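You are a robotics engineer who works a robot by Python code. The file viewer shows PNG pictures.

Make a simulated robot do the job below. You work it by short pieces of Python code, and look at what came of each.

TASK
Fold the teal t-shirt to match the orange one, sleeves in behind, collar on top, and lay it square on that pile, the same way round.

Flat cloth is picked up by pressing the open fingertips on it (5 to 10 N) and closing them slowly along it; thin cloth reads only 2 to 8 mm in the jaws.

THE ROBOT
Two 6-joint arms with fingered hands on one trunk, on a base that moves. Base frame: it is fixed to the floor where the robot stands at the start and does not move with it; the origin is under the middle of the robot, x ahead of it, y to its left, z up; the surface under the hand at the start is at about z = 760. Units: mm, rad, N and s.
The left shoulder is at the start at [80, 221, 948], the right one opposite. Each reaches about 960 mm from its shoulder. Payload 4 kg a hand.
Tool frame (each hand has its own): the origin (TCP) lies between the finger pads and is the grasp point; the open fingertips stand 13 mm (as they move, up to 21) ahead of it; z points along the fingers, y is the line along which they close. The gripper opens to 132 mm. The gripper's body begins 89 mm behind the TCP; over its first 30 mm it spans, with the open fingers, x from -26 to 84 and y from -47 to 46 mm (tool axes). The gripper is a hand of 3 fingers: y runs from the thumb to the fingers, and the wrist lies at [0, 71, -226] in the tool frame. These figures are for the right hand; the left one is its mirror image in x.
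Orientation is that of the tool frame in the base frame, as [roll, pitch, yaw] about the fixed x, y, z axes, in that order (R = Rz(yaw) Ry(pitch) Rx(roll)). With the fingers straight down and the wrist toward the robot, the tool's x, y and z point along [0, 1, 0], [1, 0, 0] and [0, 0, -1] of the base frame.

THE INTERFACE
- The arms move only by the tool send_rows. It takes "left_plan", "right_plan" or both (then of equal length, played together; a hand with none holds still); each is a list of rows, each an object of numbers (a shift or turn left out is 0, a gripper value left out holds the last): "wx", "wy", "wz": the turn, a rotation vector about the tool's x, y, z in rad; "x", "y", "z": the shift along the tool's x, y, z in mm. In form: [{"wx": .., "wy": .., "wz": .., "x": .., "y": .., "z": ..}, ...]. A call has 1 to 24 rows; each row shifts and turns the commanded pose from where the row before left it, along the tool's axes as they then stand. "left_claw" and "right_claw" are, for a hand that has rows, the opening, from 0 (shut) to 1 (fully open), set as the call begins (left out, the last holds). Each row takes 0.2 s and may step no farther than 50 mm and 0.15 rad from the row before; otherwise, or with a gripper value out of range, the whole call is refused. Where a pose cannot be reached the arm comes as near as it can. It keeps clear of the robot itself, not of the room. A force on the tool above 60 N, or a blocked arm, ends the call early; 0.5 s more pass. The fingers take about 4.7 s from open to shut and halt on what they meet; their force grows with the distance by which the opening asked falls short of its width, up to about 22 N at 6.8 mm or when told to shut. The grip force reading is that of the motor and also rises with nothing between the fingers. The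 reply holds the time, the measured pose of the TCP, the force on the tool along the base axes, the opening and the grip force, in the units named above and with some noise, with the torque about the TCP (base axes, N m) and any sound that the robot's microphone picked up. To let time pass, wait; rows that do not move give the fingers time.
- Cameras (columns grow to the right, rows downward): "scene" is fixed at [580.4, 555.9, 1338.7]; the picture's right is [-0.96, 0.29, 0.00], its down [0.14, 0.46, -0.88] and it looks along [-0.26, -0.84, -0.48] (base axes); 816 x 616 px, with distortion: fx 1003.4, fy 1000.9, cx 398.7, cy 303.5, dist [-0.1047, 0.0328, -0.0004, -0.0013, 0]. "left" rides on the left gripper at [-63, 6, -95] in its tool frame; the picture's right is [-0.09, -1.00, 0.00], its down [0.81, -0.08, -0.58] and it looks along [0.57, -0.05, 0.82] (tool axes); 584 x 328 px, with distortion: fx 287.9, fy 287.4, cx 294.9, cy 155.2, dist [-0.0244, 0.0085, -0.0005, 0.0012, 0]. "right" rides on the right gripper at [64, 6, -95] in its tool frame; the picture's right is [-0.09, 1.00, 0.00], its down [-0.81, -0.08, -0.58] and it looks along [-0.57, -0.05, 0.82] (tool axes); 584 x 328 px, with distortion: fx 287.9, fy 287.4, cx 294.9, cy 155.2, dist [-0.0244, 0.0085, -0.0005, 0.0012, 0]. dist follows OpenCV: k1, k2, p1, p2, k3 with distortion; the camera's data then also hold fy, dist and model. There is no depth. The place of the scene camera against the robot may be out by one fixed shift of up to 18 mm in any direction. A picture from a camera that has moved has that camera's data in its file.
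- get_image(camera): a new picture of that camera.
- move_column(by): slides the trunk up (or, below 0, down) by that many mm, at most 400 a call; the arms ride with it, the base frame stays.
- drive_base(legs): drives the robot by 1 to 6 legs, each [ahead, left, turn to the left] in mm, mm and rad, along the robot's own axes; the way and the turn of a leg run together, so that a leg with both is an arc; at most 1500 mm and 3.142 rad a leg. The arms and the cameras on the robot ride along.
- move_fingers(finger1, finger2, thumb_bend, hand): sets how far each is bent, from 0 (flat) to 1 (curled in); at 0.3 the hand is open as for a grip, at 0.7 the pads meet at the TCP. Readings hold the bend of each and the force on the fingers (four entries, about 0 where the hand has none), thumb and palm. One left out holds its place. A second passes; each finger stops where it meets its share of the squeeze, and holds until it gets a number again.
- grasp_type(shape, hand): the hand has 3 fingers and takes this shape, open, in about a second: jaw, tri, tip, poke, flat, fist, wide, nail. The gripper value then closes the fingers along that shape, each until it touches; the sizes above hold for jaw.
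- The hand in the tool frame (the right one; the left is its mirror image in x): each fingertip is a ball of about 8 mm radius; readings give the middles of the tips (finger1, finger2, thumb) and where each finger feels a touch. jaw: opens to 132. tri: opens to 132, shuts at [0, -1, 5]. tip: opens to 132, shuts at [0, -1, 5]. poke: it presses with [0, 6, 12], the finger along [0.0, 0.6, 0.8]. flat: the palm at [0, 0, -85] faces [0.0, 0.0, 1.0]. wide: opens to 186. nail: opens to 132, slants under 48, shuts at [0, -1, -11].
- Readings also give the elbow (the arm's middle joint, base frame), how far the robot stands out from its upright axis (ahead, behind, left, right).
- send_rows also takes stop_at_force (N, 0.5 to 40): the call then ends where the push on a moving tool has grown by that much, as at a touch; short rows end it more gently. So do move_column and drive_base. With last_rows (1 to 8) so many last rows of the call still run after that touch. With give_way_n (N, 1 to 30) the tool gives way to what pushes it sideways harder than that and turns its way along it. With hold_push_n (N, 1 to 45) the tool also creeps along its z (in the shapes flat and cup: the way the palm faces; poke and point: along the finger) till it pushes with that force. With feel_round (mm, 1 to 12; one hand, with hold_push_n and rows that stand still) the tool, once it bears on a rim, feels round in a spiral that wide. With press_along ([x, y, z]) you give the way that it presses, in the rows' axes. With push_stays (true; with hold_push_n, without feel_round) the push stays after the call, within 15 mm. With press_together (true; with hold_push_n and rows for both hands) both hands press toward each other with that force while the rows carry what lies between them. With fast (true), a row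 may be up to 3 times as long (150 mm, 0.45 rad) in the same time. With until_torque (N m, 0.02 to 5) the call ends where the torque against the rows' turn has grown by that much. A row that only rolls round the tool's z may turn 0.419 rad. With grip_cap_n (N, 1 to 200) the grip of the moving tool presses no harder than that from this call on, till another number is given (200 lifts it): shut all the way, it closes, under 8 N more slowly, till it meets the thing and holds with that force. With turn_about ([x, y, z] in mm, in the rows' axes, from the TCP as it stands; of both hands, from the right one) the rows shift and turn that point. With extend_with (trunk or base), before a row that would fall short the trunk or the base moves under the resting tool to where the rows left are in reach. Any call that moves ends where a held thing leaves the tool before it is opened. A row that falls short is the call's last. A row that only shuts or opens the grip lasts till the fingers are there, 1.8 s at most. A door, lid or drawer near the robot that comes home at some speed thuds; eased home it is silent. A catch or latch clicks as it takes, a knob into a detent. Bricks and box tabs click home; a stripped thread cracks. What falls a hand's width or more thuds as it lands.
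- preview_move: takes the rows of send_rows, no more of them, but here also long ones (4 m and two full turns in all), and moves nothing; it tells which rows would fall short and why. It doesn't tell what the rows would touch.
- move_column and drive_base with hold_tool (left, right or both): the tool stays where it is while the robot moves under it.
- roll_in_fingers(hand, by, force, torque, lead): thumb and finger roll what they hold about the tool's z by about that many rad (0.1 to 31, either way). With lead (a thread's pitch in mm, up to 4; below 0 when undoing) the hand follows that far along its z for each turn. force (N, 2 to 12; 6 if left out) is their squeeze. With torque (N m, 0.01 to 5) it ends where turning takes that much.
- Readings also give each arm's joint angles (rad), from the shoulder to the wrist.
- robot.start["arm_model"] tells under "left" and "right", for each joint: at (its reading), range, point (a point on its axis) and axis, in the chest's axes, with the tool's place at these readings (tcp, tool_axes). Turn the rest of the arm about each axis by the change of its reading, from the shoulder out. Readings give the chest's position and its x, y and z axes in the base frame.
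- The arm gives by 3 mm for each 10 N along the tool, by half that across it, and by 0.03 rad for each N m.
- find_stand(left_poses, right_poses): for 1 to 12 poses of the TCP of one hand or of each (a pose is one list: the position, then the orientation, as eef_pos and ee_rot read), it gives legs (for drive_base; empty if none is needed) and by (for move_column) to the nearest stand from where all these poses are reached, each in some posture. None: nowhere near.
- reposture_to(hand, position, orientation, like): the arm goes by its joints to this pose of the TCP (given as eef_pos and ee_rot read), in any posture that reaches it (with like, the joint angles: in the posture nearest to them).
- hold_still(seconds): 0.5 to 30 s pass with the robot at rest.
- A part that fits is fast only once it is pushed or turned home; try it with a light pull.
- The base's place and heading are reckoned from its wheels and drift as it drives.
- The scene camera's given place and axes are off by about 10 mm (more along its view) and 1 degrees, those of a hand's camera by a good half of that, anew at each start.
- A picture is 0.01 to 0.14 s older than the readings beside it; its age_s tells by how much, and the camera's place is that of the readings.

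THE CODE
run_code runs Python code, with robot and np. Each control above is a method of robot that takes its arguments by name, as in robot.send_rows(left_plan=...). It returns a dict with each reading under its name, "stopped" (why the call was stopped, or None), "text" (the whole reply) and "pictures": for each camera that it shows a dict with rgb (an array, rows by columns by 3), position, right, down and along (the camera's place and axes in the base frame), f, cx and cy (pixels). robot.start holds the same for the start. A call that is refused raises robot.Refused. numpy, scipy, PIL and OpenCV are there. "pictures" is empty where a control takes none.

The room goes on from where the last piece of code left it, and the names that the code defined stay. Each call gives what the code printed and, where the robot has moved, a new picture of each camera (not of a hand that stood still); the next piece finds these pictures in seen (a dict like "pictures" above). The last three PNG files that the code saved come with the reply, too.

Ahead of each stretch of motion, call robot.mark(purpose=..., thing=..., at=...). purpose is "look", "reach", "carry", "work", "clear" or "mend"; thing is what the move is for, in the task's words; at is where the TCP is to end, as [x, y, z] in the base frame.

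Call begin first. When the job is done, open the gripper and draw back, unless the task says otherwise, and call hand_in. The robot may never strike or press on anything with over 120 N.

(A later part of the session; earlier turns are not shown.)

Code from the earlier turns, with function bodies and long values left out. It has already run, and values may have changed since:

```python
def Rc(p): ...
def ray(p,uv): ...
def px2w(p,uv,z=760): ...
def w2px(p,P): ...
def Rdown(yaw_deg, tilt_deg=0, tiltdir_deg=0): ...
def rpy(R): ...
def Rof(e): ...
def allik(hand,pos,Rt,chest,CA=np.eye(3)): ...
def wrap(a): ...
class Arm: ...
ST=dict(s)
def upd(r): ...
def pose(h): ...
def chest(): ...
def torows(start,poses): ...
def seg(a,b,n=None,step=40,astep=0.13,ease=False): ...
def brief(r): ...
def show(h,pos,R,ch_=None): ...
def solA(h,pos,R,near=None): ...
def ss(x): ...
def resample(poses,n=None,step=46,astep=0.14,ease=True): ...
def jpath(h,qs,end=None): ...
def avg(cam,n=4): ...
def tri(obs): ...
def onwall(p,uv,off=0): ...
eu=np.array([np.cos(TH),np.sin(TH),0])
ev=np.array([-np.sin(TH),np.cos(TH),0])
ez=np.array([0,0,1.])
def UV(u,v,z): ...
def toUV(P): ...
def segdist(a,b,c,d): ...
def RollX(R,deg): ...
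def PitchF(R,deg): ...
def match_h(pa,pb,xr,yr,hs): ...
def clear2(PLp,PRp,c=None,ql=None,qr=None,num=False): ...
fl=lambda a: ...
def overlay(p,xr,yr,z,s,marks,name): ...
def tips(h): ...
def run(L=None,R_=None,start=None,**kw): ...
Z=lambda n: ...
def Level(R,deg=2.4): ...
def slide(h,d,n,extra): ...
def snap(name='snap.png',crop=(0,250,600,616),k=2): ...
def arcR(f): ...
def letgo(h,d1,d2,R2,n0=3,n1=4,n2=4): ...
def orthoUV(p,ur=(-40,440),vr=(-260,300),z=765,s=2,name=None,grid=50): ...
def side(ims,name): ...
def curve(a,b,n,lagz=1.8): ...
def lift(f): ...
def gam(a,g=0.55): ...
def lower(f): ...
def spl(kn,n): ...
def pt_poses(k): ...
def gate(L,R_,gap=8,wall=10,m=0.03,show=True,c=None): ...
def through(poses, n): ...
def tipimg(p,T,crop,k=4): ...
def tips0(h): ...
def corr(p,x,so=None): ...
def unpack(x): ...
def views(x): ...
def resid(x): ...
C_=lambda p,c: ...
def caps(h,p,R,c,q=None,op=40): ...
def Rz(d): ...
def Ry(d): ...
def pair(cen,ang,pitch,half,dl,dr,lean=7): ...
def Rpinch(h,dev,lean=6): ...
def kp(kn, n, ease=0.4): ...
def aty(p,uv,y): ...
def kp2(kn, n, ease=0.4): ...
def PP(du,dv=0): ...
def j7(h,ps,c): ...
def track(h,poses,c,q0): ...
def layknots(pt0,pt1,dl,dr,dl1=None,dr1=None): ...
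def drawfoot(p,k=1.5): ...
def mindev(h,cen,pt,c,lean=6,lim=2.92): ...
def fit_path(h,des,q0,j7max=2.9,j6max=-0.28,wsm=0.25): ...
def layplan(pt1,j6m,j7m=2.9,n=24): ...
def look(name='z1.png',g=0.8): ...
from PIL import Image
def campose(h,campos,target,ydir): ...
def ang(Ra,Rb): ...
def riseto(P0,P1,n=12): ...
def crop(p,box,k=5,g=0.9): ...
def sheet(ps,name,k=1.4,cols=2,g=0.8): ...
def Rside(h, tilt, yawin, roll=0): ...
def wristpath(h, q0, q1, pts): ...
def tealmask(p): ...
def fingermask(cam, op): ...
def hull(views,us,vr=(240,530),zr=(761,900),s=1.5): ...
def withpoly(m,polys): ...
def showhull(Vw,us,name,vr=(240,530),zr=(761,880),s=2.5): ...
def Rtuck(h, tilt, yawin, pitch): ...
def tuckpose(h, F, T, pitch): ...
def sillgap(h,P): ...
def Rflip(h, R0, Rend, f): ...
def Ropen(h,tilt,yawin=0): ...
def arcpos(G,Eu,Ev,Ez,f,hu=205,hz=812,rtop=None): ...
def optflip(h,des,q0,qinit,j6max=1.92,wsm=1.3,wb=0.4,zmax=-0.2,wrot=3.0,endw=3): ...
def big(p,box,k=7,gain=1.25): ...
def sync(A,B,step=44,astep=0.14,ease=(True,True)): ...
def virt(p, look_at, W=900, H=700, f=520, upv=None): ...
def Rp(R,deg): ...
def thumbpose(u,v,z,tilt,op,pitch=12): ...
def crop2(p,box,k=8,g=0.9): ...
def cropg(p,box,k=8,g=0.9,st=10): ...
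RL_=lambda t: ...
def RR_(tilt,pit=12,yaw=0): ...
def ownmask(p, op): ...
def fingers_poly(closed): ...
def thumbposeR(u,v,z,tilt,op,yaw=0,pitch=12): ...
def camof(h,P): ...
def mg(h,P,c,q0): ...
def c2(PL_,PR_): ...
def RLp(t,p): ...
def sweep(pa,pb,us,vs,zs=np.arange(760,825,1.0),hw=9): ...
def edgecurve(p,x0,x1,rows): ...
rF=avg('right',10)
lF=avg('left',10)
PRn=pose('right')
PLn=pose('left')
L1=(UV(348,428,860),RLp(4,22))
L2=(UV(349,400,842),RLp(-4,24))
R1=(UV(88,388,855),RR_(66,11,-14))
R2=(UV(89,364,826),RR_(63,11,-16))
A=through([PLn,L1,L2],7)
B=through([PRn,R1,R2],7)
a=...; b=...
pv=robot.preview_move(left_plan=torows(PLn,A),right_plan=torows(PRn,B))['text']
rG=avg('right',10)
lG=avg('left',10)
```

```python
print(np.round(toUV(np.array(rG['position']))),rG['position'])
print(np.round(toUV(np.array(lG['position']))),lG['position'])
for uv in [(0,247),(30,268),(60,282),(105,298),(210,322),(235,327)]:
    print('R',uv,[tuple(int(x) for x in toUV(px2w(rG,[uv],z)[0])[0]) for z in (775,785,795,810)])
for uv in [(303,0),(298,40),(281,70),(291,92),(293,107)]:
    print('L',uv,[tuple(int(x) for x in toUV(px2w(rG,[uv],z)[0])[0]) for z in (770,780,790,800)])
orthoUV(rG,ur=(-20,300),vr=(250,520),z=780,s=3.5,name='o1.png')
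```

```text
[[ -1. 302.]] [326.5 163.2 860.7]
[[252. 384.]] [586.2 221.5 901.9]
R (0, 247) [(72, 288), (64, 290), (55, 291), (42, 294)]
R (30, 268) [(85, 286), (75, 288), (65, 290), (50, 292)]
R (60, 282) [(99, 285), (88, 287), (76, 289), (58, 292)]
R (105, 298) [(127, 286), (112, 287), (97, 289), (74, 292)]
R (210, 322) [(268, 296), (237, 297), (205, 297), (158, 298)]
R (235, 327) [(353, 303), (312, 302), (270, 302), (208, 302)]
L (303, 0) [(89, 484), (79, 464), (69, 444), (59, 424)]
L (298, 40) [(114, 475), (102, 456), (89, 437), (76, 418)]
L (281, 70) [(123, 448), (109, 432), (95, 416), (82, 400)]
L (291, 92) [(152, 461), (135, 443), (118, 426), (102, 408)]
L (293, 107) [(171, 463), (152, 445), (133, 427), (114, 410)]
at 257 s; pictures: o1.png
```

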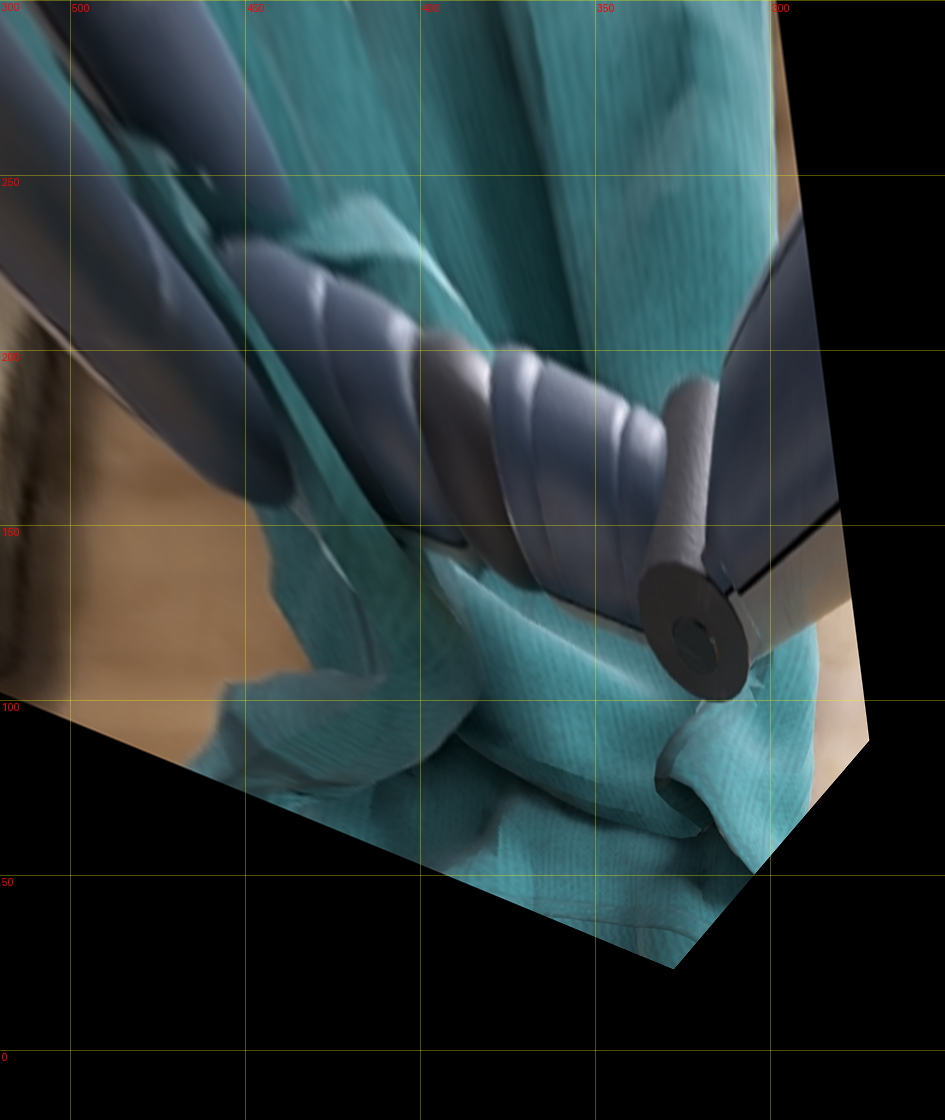

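```python
PRn=pose('right'); PLn=pose('left'); c=chest()[0]
qR=np.array(ST['right_joint angles']); qL=np.array(ST['left_joint angles'])
L3=(UV(346,403,826),RLp(-3,22)); R3=(UV(96,367,809),RR_(56,10,-16))
print(c2(L3,R3))
for (u,v,z,t,p) in [(70,490,865,25,4),(60,490,860,25,0),(70,485,870,20,-6),(90,490,880,25,-8)]:
  for (u2,v2,z2,t2,p2) in [(60,290,855,35,6),(55,285,850,40,0),(60,285,850,40,-6)]:
    PLk=(UV(u,v,z),RLp(t,p)); PRk=(UV(u2,v2,z2),RR_(t2,p2,0))
    print((u,v,z,t,p),(u2,v2,z2,t2,p2),c2(PLk,PRk)[:60],camof('left',PLk),camof('right',PRk))
```

```text
gap 33 elb/wr mL 0.62 mR 0.84 wall 71 281 | mL 0.62 mR 0.84
(70, 490, 865, 25, 4) (60, 290, 855, 35, 6) gap 108 f/f mL 0.34 mR 0.27 wall 327 282 | mL 0.34 mR 0.27 (array([ -1., 522.]), 949, array([143., 459.])) (array([-10., 238.]), 929, array([132., 340.]))
(70, 490, 865, 25, 4) (55, 285, 850, 40, 0) gap 115 f/f mL 0.34 mR 0.28 wall 327 276 | mL 0.34 mR 0.28 (array([ -1., 522.]), 949, array([143., 459.])) (array([ -6., 226.]), 927, array([112., 335.]))
(70, 490, 865, 25, 4) (60, 285, 850, 40, -6) gap 114 f/f mL 0.34 mR 0.20 wall 327 257 | mL 0.34 mR 0.20 (array([ -1., 522.]), 949, array([143., 459.])) (array([  7., 227.]), 933, array([106., 331.]))
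(60, 490, 860, 25, 0) (60, 290, 855, 35, 6) gap 107 f/f mL 0.29 mR 0.27 wall 330 282 | mL 0.29 mR 0.27 (array([ -5., 522.]), 949, array([120., 462.])) (array([-10., 238.]), 929, array([132., 340.]))
(60, 490, 860, 25, 0) (55, 285, 850, 40, 0) gap 114 f/f mL 0.29 mR 0.28 wall 330 276 | mL 0.29 mR 0.28 (array([ -5., 522.]), 949, array([120., 462.])) (array([ -6., 226.]), 927, array([112., 335.]))
(60, 490, 860, 25, 0) (60, 285, 850, 40, -6) gap 114 f/f mL 0.29 mR 0.20 wall 330 257 | mL 0.29 mR 0.20 (array([ -5., 522.]), 949, array([120., 462.])) (array([  7., 227.]), 933, array([106., 331.]))
(70, 485, 870, 20, -6) (60, 290, 855, 35, 6) gap 102 f/f mL 0.16 mR 0.27 wall 296 282 | mL 0.16 mR 0.27 (array([ 15., 510.]), 967, array([122., 463.])) (array([-10., 238.]), 929, array([132., 340.]))
(70, 485, 870, 20, -6) (55, 285, 850, 40, 0) gap 109 f/f mL 0.16 mR 0.28 wall 296 276 | mL 0.16 mR 0.28 (array([ 15., 510.]), 967, array([122., 463.])) (array([ -6., 226.]), 927, array([112., 335.]))
(70, 485, 870, 20, -6) (60, 285, 850, 40, -6) gap 109 f/f mL 0.16 mR 0.20 wall 296 257 | mL 0.16 mR 0.20 (array([ 15., 510.]), 967, array([122., 463.])) (array([  7., 227.]), 933, array([106., 331.]))
(90, 490, 880, 25, -8) (60, 290, 855, 35, 6) gap 113 f/f mL 0.10 mR 0.27 wall 268 282 | mL 0.10 mR 0.27 (array([ 38., 523.]), 977, array([146., 458.])) (array([-10., 238.]), 929, array([132., 340.]))
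(90, 490, 880, 25, -8) (55, 285, 850, 40, 0) gap 120 f/f mL 0.10 mR 0.28 wall 268 276 | mL 0.10 mR 0.28 (array([ 38., 523.]), 977, array([146., 458.])) (array([ -6., 226.]), 927, array([112., 335.]))
(90, 490, 880, 25, -8) (60, 285, 850, 40, -6) gap 119 f/f mL 0.10 mR 0.20 wall 268 257 | mL 0.10 mR 0.20 (array([ 38., 523.]), 977, array([146., 458.])) (array([  7., 227.]), 933, array([106., 331.]))
at 257 s; pictures: none, as the robot has not moved
```

```python
A=seg(PLn,L3,n=3)+[L3]; B=seg(PRn,R3,n=3)+[R3]
pv=robot.preview_move(left_plan=torows(PLn,A),right_plan=torows(PRn,B))['text']; print(pv[:100])
assert pv.startswith('every row')
robot.mark(purpose='work',thing='teal t-shirt: fold the left side in',at=[float(x) for x in R3[0]])
_=run(A,B)
l_,r_=look('z1.png')
a=orthoUV(l_,ur=(260,440),vr=(260,520),z=808,s=3.2)
b=orthoUV(r_,ur=(0,260),vr=(260,520),z=780,s=3.2)
side([a,b],'o1.png')
```

```text
every row is in reach
left fingertips at the last pose, as now bent (base frame): [[672.0, 227.0, 81
t 259.1 stopped None
left pos [681.4, 232.0, 826.3] rot [-3.087, -0.39, -0.049] F [-5.6, -2.5, -2.9] open 0.0 grip 21.9 q [-0.295, 0.426, 0.0, 1.044, -0.836, -1.396, -1.049]
right pos [428.5, 219.1, 808.4] rot [2.163, 0.174, 2.807] F [1.2, 0.0, 2.1] open 0.0 grip 22.4 q [-0.717, -0.084, 0.0, 1.583, -0.01, -1.168, -0.538]
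["left joints allow a turn about the tool's z of: [1.571, -4.538]", "right joints allow a turn about the tool's z of: [3.84, -1.745]", 'stops so far: 1']
at 259 s; pictures: scene, right, left, z1.png, o1.png
```

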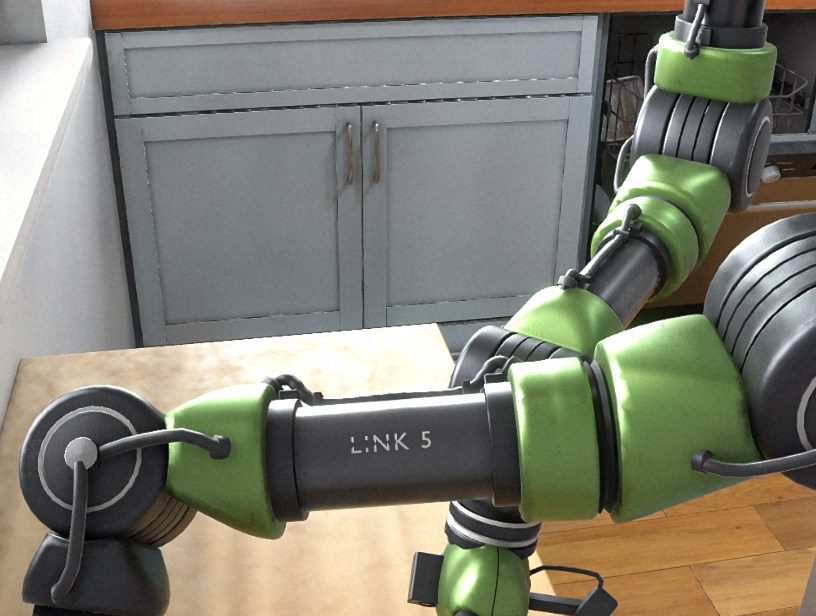

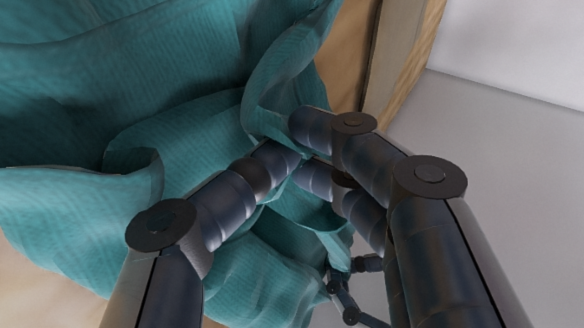

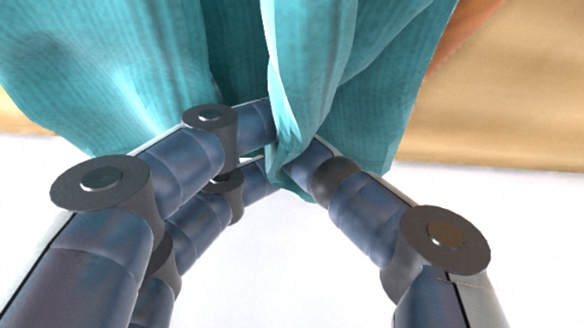

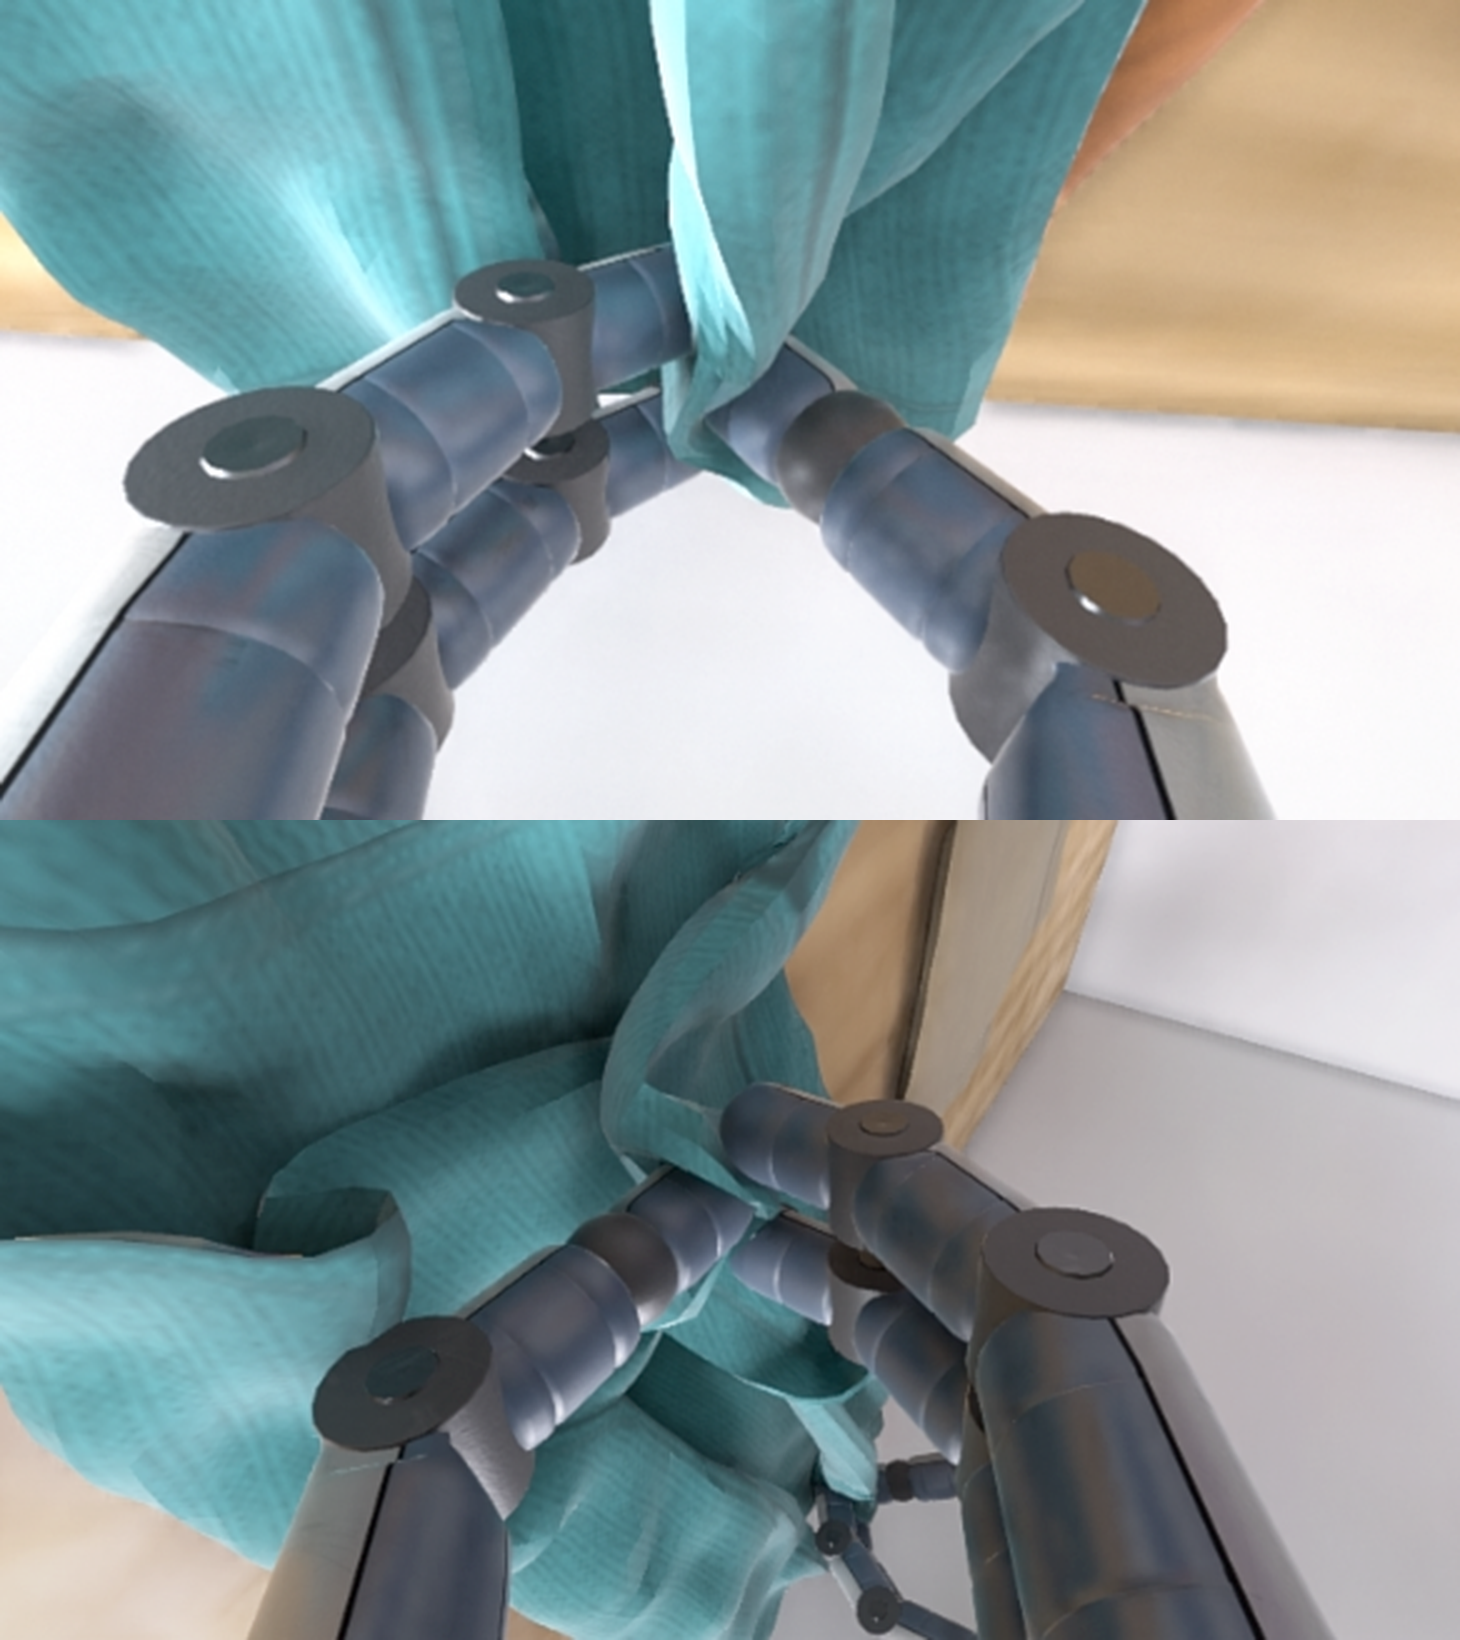

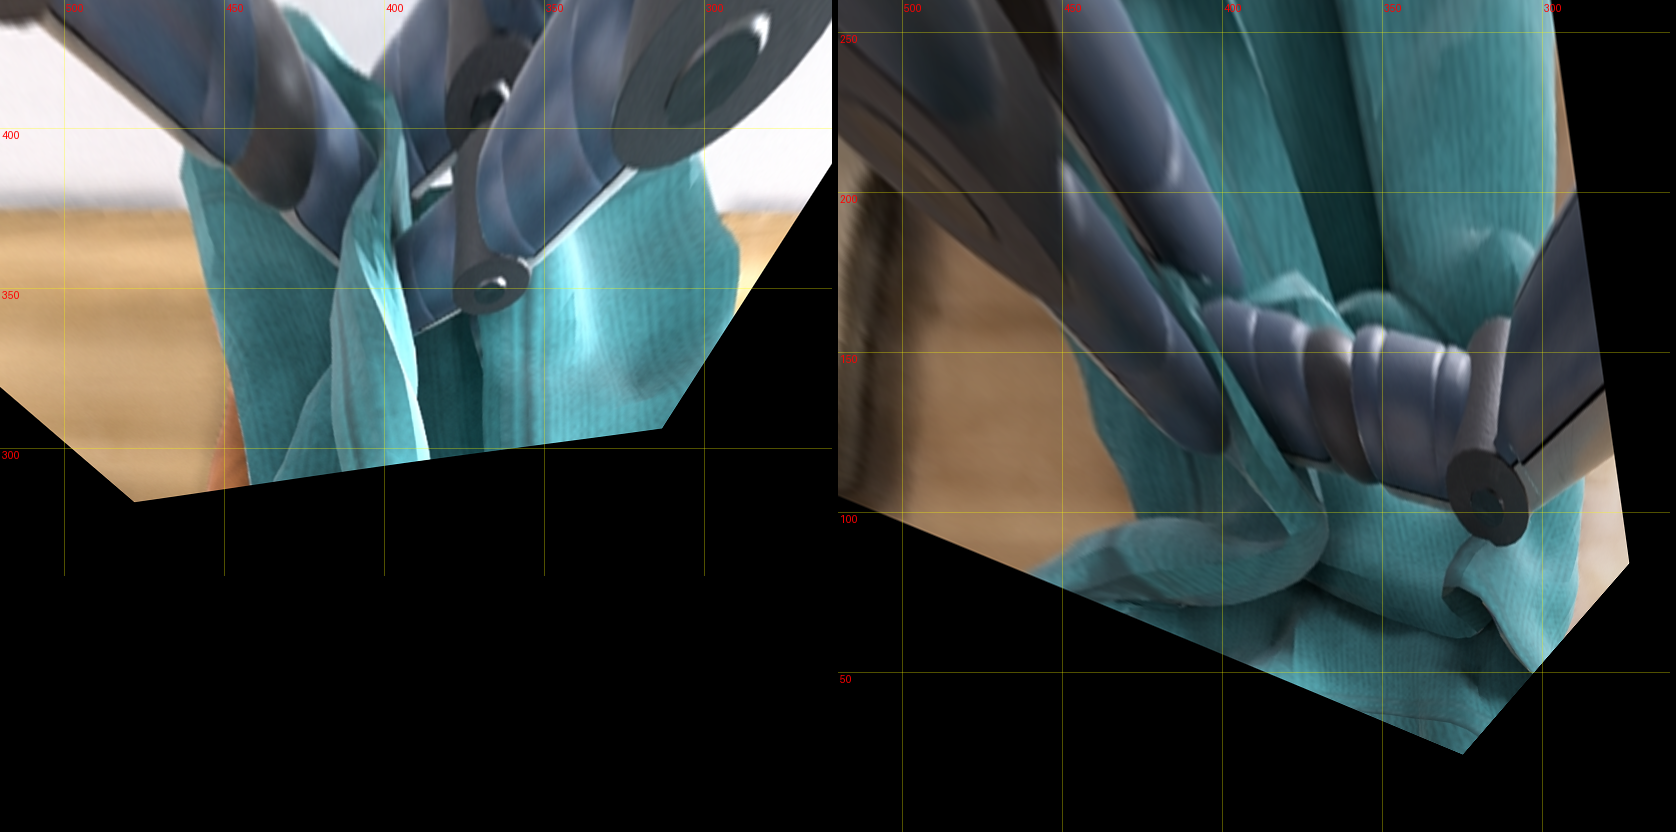

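```python
PRn=pose('right'); PLn=pose('left'); c=chest()[0]
qR=np.array(ST['right_joint angles']); qL=np.array(ST['left_joint angles'])
pl,Rl=PLn; pr,Rr=PRn
A=[(pl-ev*1,Rl),(pl-ev*3,Rl),(pl-ev*5,Rl),(pl-ev*6,Rl),(pl-ev*6+ez*2,Rl),(pl-ev*6+ez*8,Rl),(pl-ev*5+ez*20-eu*3,Rl),(pl-ev*3+ez*36-eu*10,Rl)]
hz=-Rr[:,2].copy(); hz[2]=0; hz/=np.linalg.norm(hz)
B=[(pr+ez*1,Rr),(pr+ez*3,Rr),(pr+ez*5,Rr),(pr+ez*6,Rr),(pr+ez*8+hz*4,Rr),(pr+ez*13+hz*13,Rr),(pr+ez*22+hz*26,Rr),(pr+ez*34+hz*42,Rr)]
PLk=(UV(78,492,862),RLp(25,3)); PRk=(UV(58,283,850),RR_(40,0,0))
LM=(UV(215,452,885),RLp(14,14)); RM=(UV(70,302,851),RR_(48,5,-8))
A2=through([A[-1],LM,PLk],10); B2=through([B[-1],RM,PRk],6); B2=B2+[B2[-1]]*4
for a,b in zip(A+A2,B+B2): print(np.round(toUV(a[0])[0]),round(a[0][2]),np.round(toUV(b[0])[0]),round(b[0][2]),c2(a,b)[:50])
pv=robot.preview_move(left_plan=torows(PLn,A+A2),right_plan=torows(PRn,B+B2))['text']; print(pv[:100])
assert pv.startswith('every row')
robot.mark(purpose='clear',thing='teal t-shirt: let go of the left flap',at=[float(x) for x in B[-1][0]])
_=run(A,B,left_claw=19/132,right_claw=22/132)
l_,r_=look('z1.png')
```

```text
[346. 402.] 826 [ 96. 367.] 809 gap 32 elb/wr mL 0.61 mR 0.84 wall 71 281 | mL 0.6
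[346. 400.] 826 [ 96. 367.] 811 gap 30 elb/wr mL 0.61 mR 0.83 wall 71 281 | mL 0.6
[346. 398.] 826 [ 96. 367.] 813 gap 28 elb/wr mL 0.61 mR 0.83 wall 71 280 | mL 0.6
[346. 397.] 826 [ 96. 367.] 814 gap 27 elb/wr mL 0.61 mR 0.82 wall 71 280 | mL 0.6
[346. 397.] 828 [ 94. 364.] 816 gap 30 elb/wr mL 0.60 mR 0.82 wall 71 281 | mL 0.6
[346. 397.] 834 [ 91. 355.] 821 gap 37 elb/wr mL 0.59 mR 0.80 wall 71 283 | mL 0.5
[343. 398.] 846 [ 86. 343.] 830 gap 47 elb/wr mL 0.56 mR 0.78 wall 74 286 | mL 0.5
[336. 400.] 862 [ 81. 328.] 842 gap 60 elb/wr mL 0.52 mR 0.75 wall 81 290 | mL 0.5
[313. 411.] 870 [ 77. 318.] 847 gap 78 elb/wr mL 0.50 mR 0.65 wall 105 287 | mL 0.
[290. 422.] 877 [ 74. 310.] 850 gap 98 elb/wr mL 0.48 mR 0.57 wall 129 283 | mL 0.
[265. 433.] 881 [ 70. 302.] 851 gap 115 elb/f mL 0.46 mR 0.49 wall 154 280 | mL 0.
[240. 443.] 884 [ 66. 295.] 851 gap 131 elb/f mL 0.44 mR 0.42 wall 180 278 | mL 0.
[215. 452.] 885 [ 62. 289.] 851 gap 147 elb/f mL 0.42 mR 0.35 wall 202 275 | mL 0.
[189. 461.] 884 [ 58. 283.] 850 gap 141 f/f mL 0.39 mR 0.28 wall 224 273 | mL 0.39
[162. 469.] 881 [ 58. 283.] 850 gap 130 f/f mL 0.37 mR 0.28 wall 247 273 | mL 0.37
[135. 477.] 877 [ 58. 283.] 850 gap 122 f/f mL 0.35 mR 0.28 wall 270 273 | mL 0.35
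[107. 485.] 870 [ 58. 283.] 850 gap 118 f/f mL 0.34 mR 0.28 wall 293 273 | mL 0.34
[ 78. 492.] 862 [ 58. 283.] 850 gap 119 f/f mL 0.33 mR 0.28 wall 317 273 | mL 0.33
every row is in reach
left fingertips at the last pose, as now bent (base frame): [[410.0, 339.0, 85
t 261.2 stopped None
left pos [670.6, 229.6, 862.1] rot [-3.087, -0.39, -0.049] F [-5.5, -2.4, -4.2] open 21.4 grip 0.1 q [-0.304, 0.379, 0.0, 1.222, -0.824, -1.491, -1.14]
right pos [409.7, 181.3, 842.6] rot [2.163, 0.174, 2.807] F [0.1, 0.2, 0.6] open 23.5 grip 0.1 q [-0.665, -0.197, 0.0, 1.791, 0.009, -1.264, -0.595]
["left joints allow a turn about the tool's z of: [1.571, -4.363]", "right joints allow a turn about the tool's z of: [3.84, -1.745]", 'stops so far: 1']
at 261 s; pictures: scene, right, left, z1.png
```

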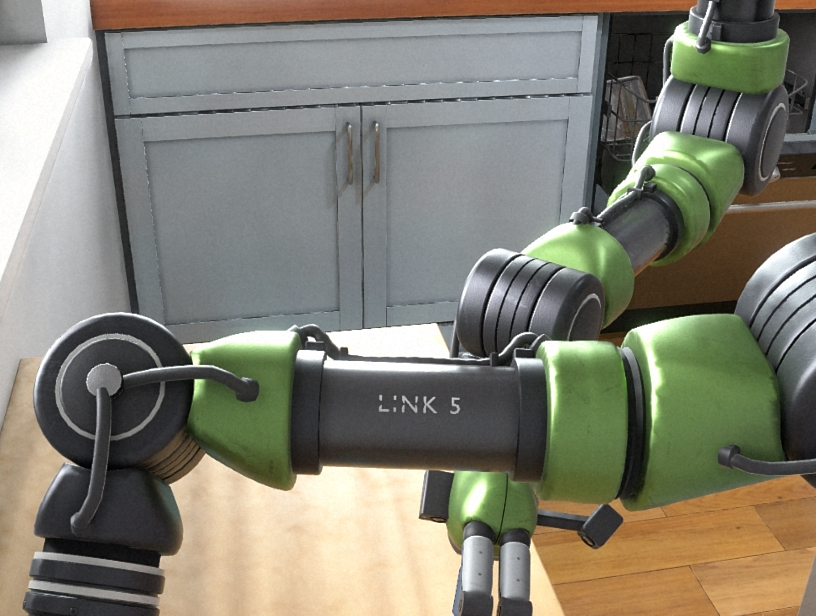

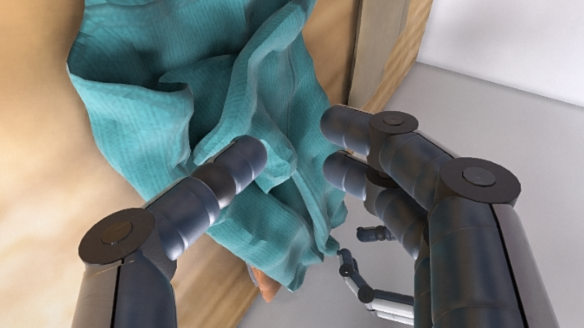

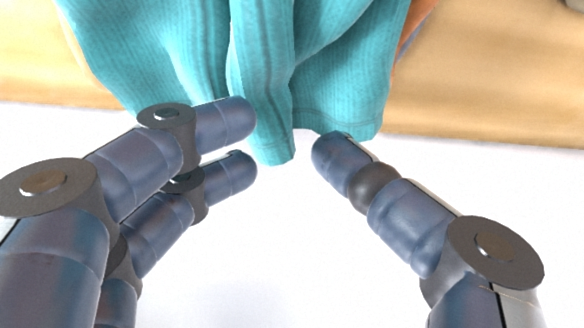

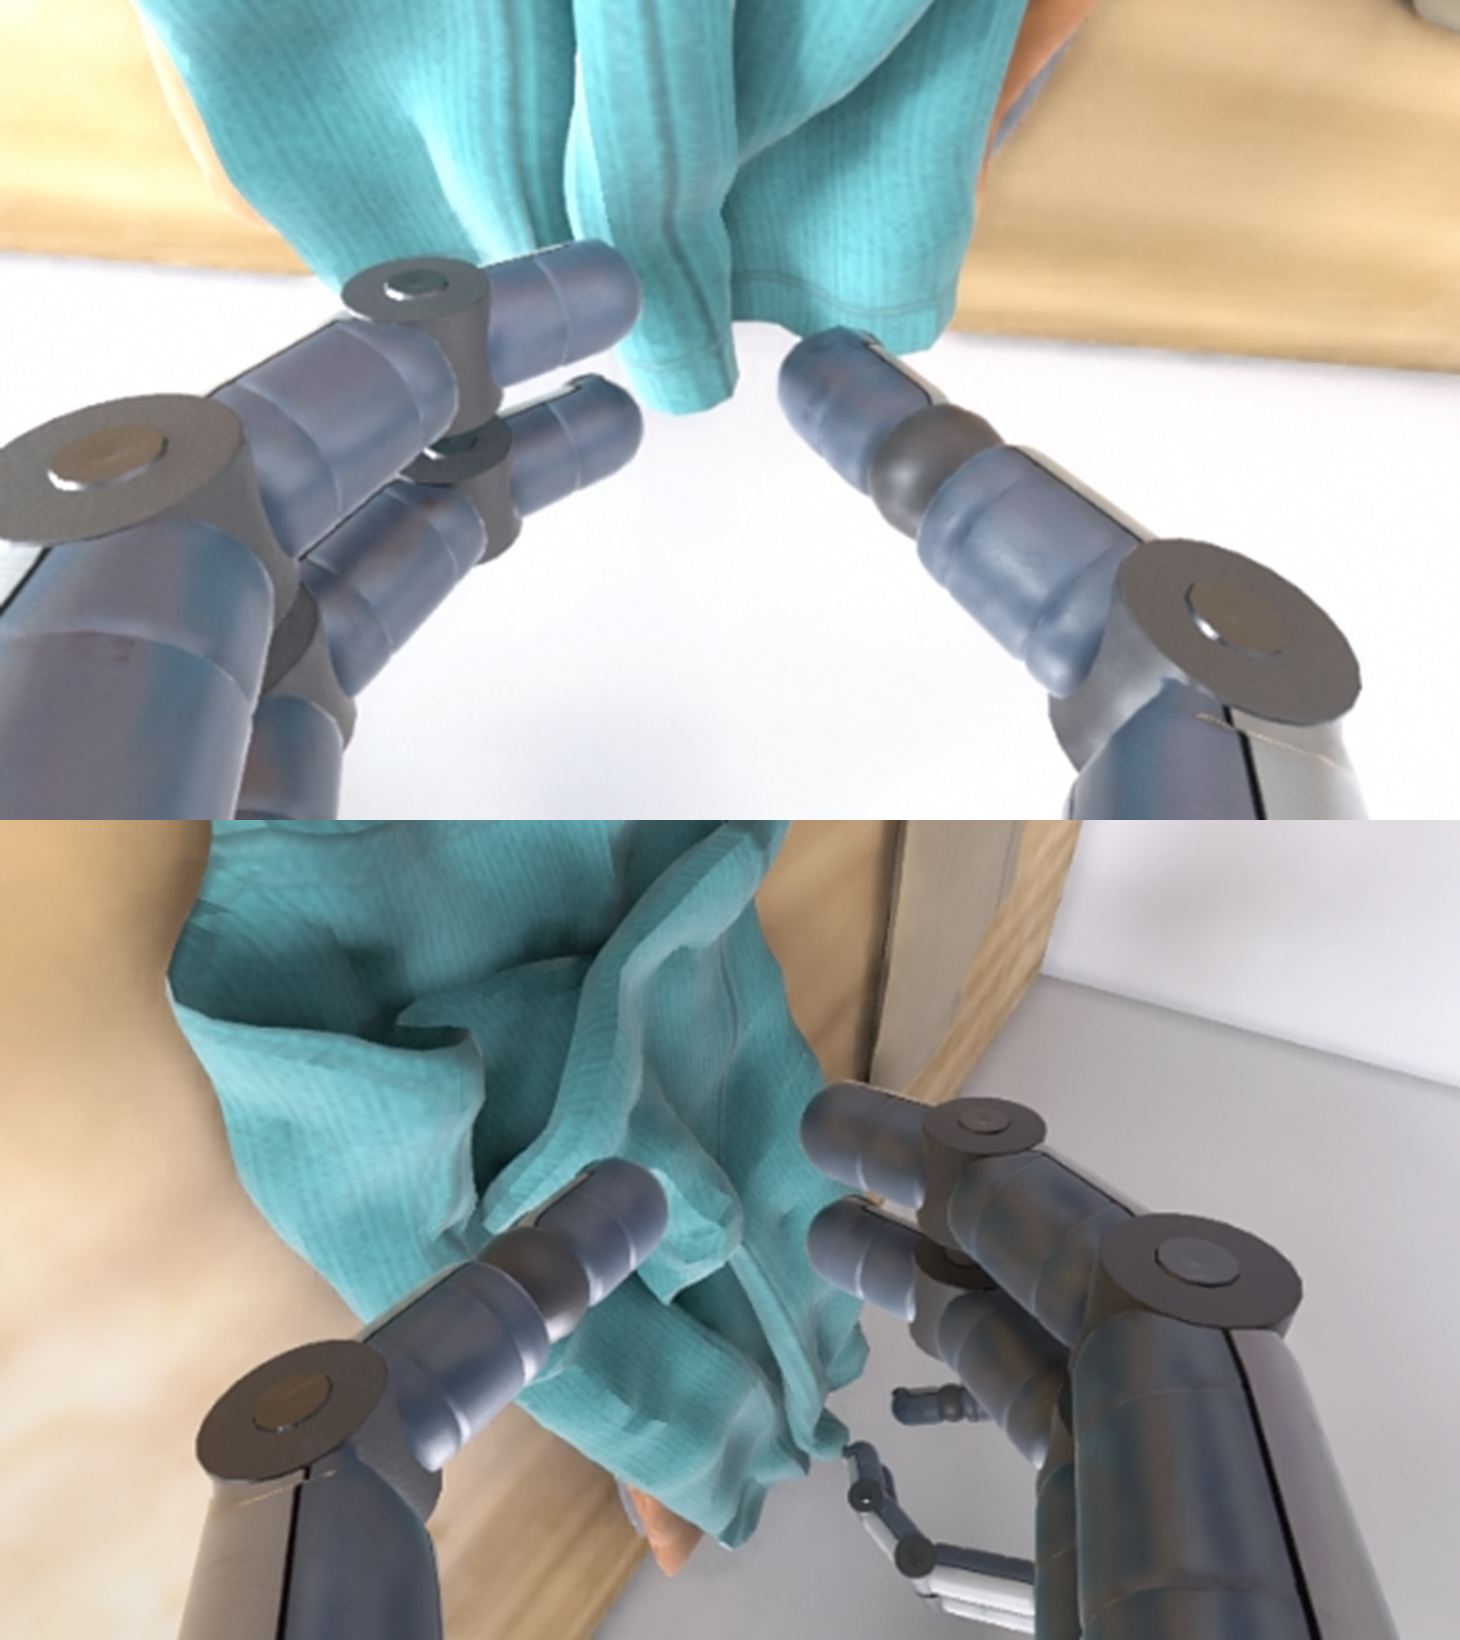

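```python
rH=r_; lH=l_
robot.mark(purpose='reach',thing='teal t-shirt: shoulders',at=[float(x) for x in PRk[0]])
_=run(A2[:6],B2[:6],left_claw=53/132,right_claw=53/132)
lI=avg('left',8); rI=avg('right',8)
_=run(A2[6:],None)
lJ=avg('left',8)
I=Image.new('RGB',(1460,1640)); I.paste(Image.fromarray(gam(lJ['rgb'],0.85)).resize((1460,820),Image.LANCZOS),(0,0)); I.paste(Image.fromarray(gam(rI['rgb'],0.85)).resize((1460,820),Image.LANCZOS),(0,820)); I.save('z1.png')
side([orthoUV(p,ur=(-20,420),vr=(250,520),z=zz,s=2.2) for p,zz in ((lI,808),(lJ,783),(rI,783))],'o1.png')
```

```text
t 263.1 stopped None
left pos [531.1, 304.9, 884.0] rot [2.854, -0.211, -0.06] F [-4.2, -0.4, -4.3] open 53.1 grip 0.1 q [-0.003, 0.04, 0.0, 1.812, -0.398, -1.611, -1.649]
right pos [384.1, 138.2, 849.8] rot [2.442, 0.004, 3.084] F [0.4, -0.3, 1.3] open 53.6 grip 0.0 q [-0.567, -0.106, 0.0, 1.833, -0.002, -1.719, -0.942]
["left joints allow a turn about the tool's z of: [1.222, -0.524]", "right joints allow a turn about the tool's z of: [0.873, -1.745]", 'stops so far: 1']
t 264.5 stopped None
left pos [421.3, 344.5, 862.4] rot [2.705, -0.051, -0.053] F [-2.9, -0.3, -4.9] open 53.1 grip 0.1 q [0.216, -0.131, 0.0, 1.937, -0.239, -1.682, -1.876]
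right pos [384.0, 138.8, 850.2] rot [2.442, 0.005, 3.083] F [0.6, -0.7, 1.2] open 53.6 grip 0.0 q [-0.567, -0.106, 0.0, 1.831, -0.002, -1.719, -0.942]
["left joints allow a turn about the tool's z of: [1.047, -0.524]", 'stops so far: 1']
at 265 s; pictures: scene, right, left, z1.png, o1.png
```

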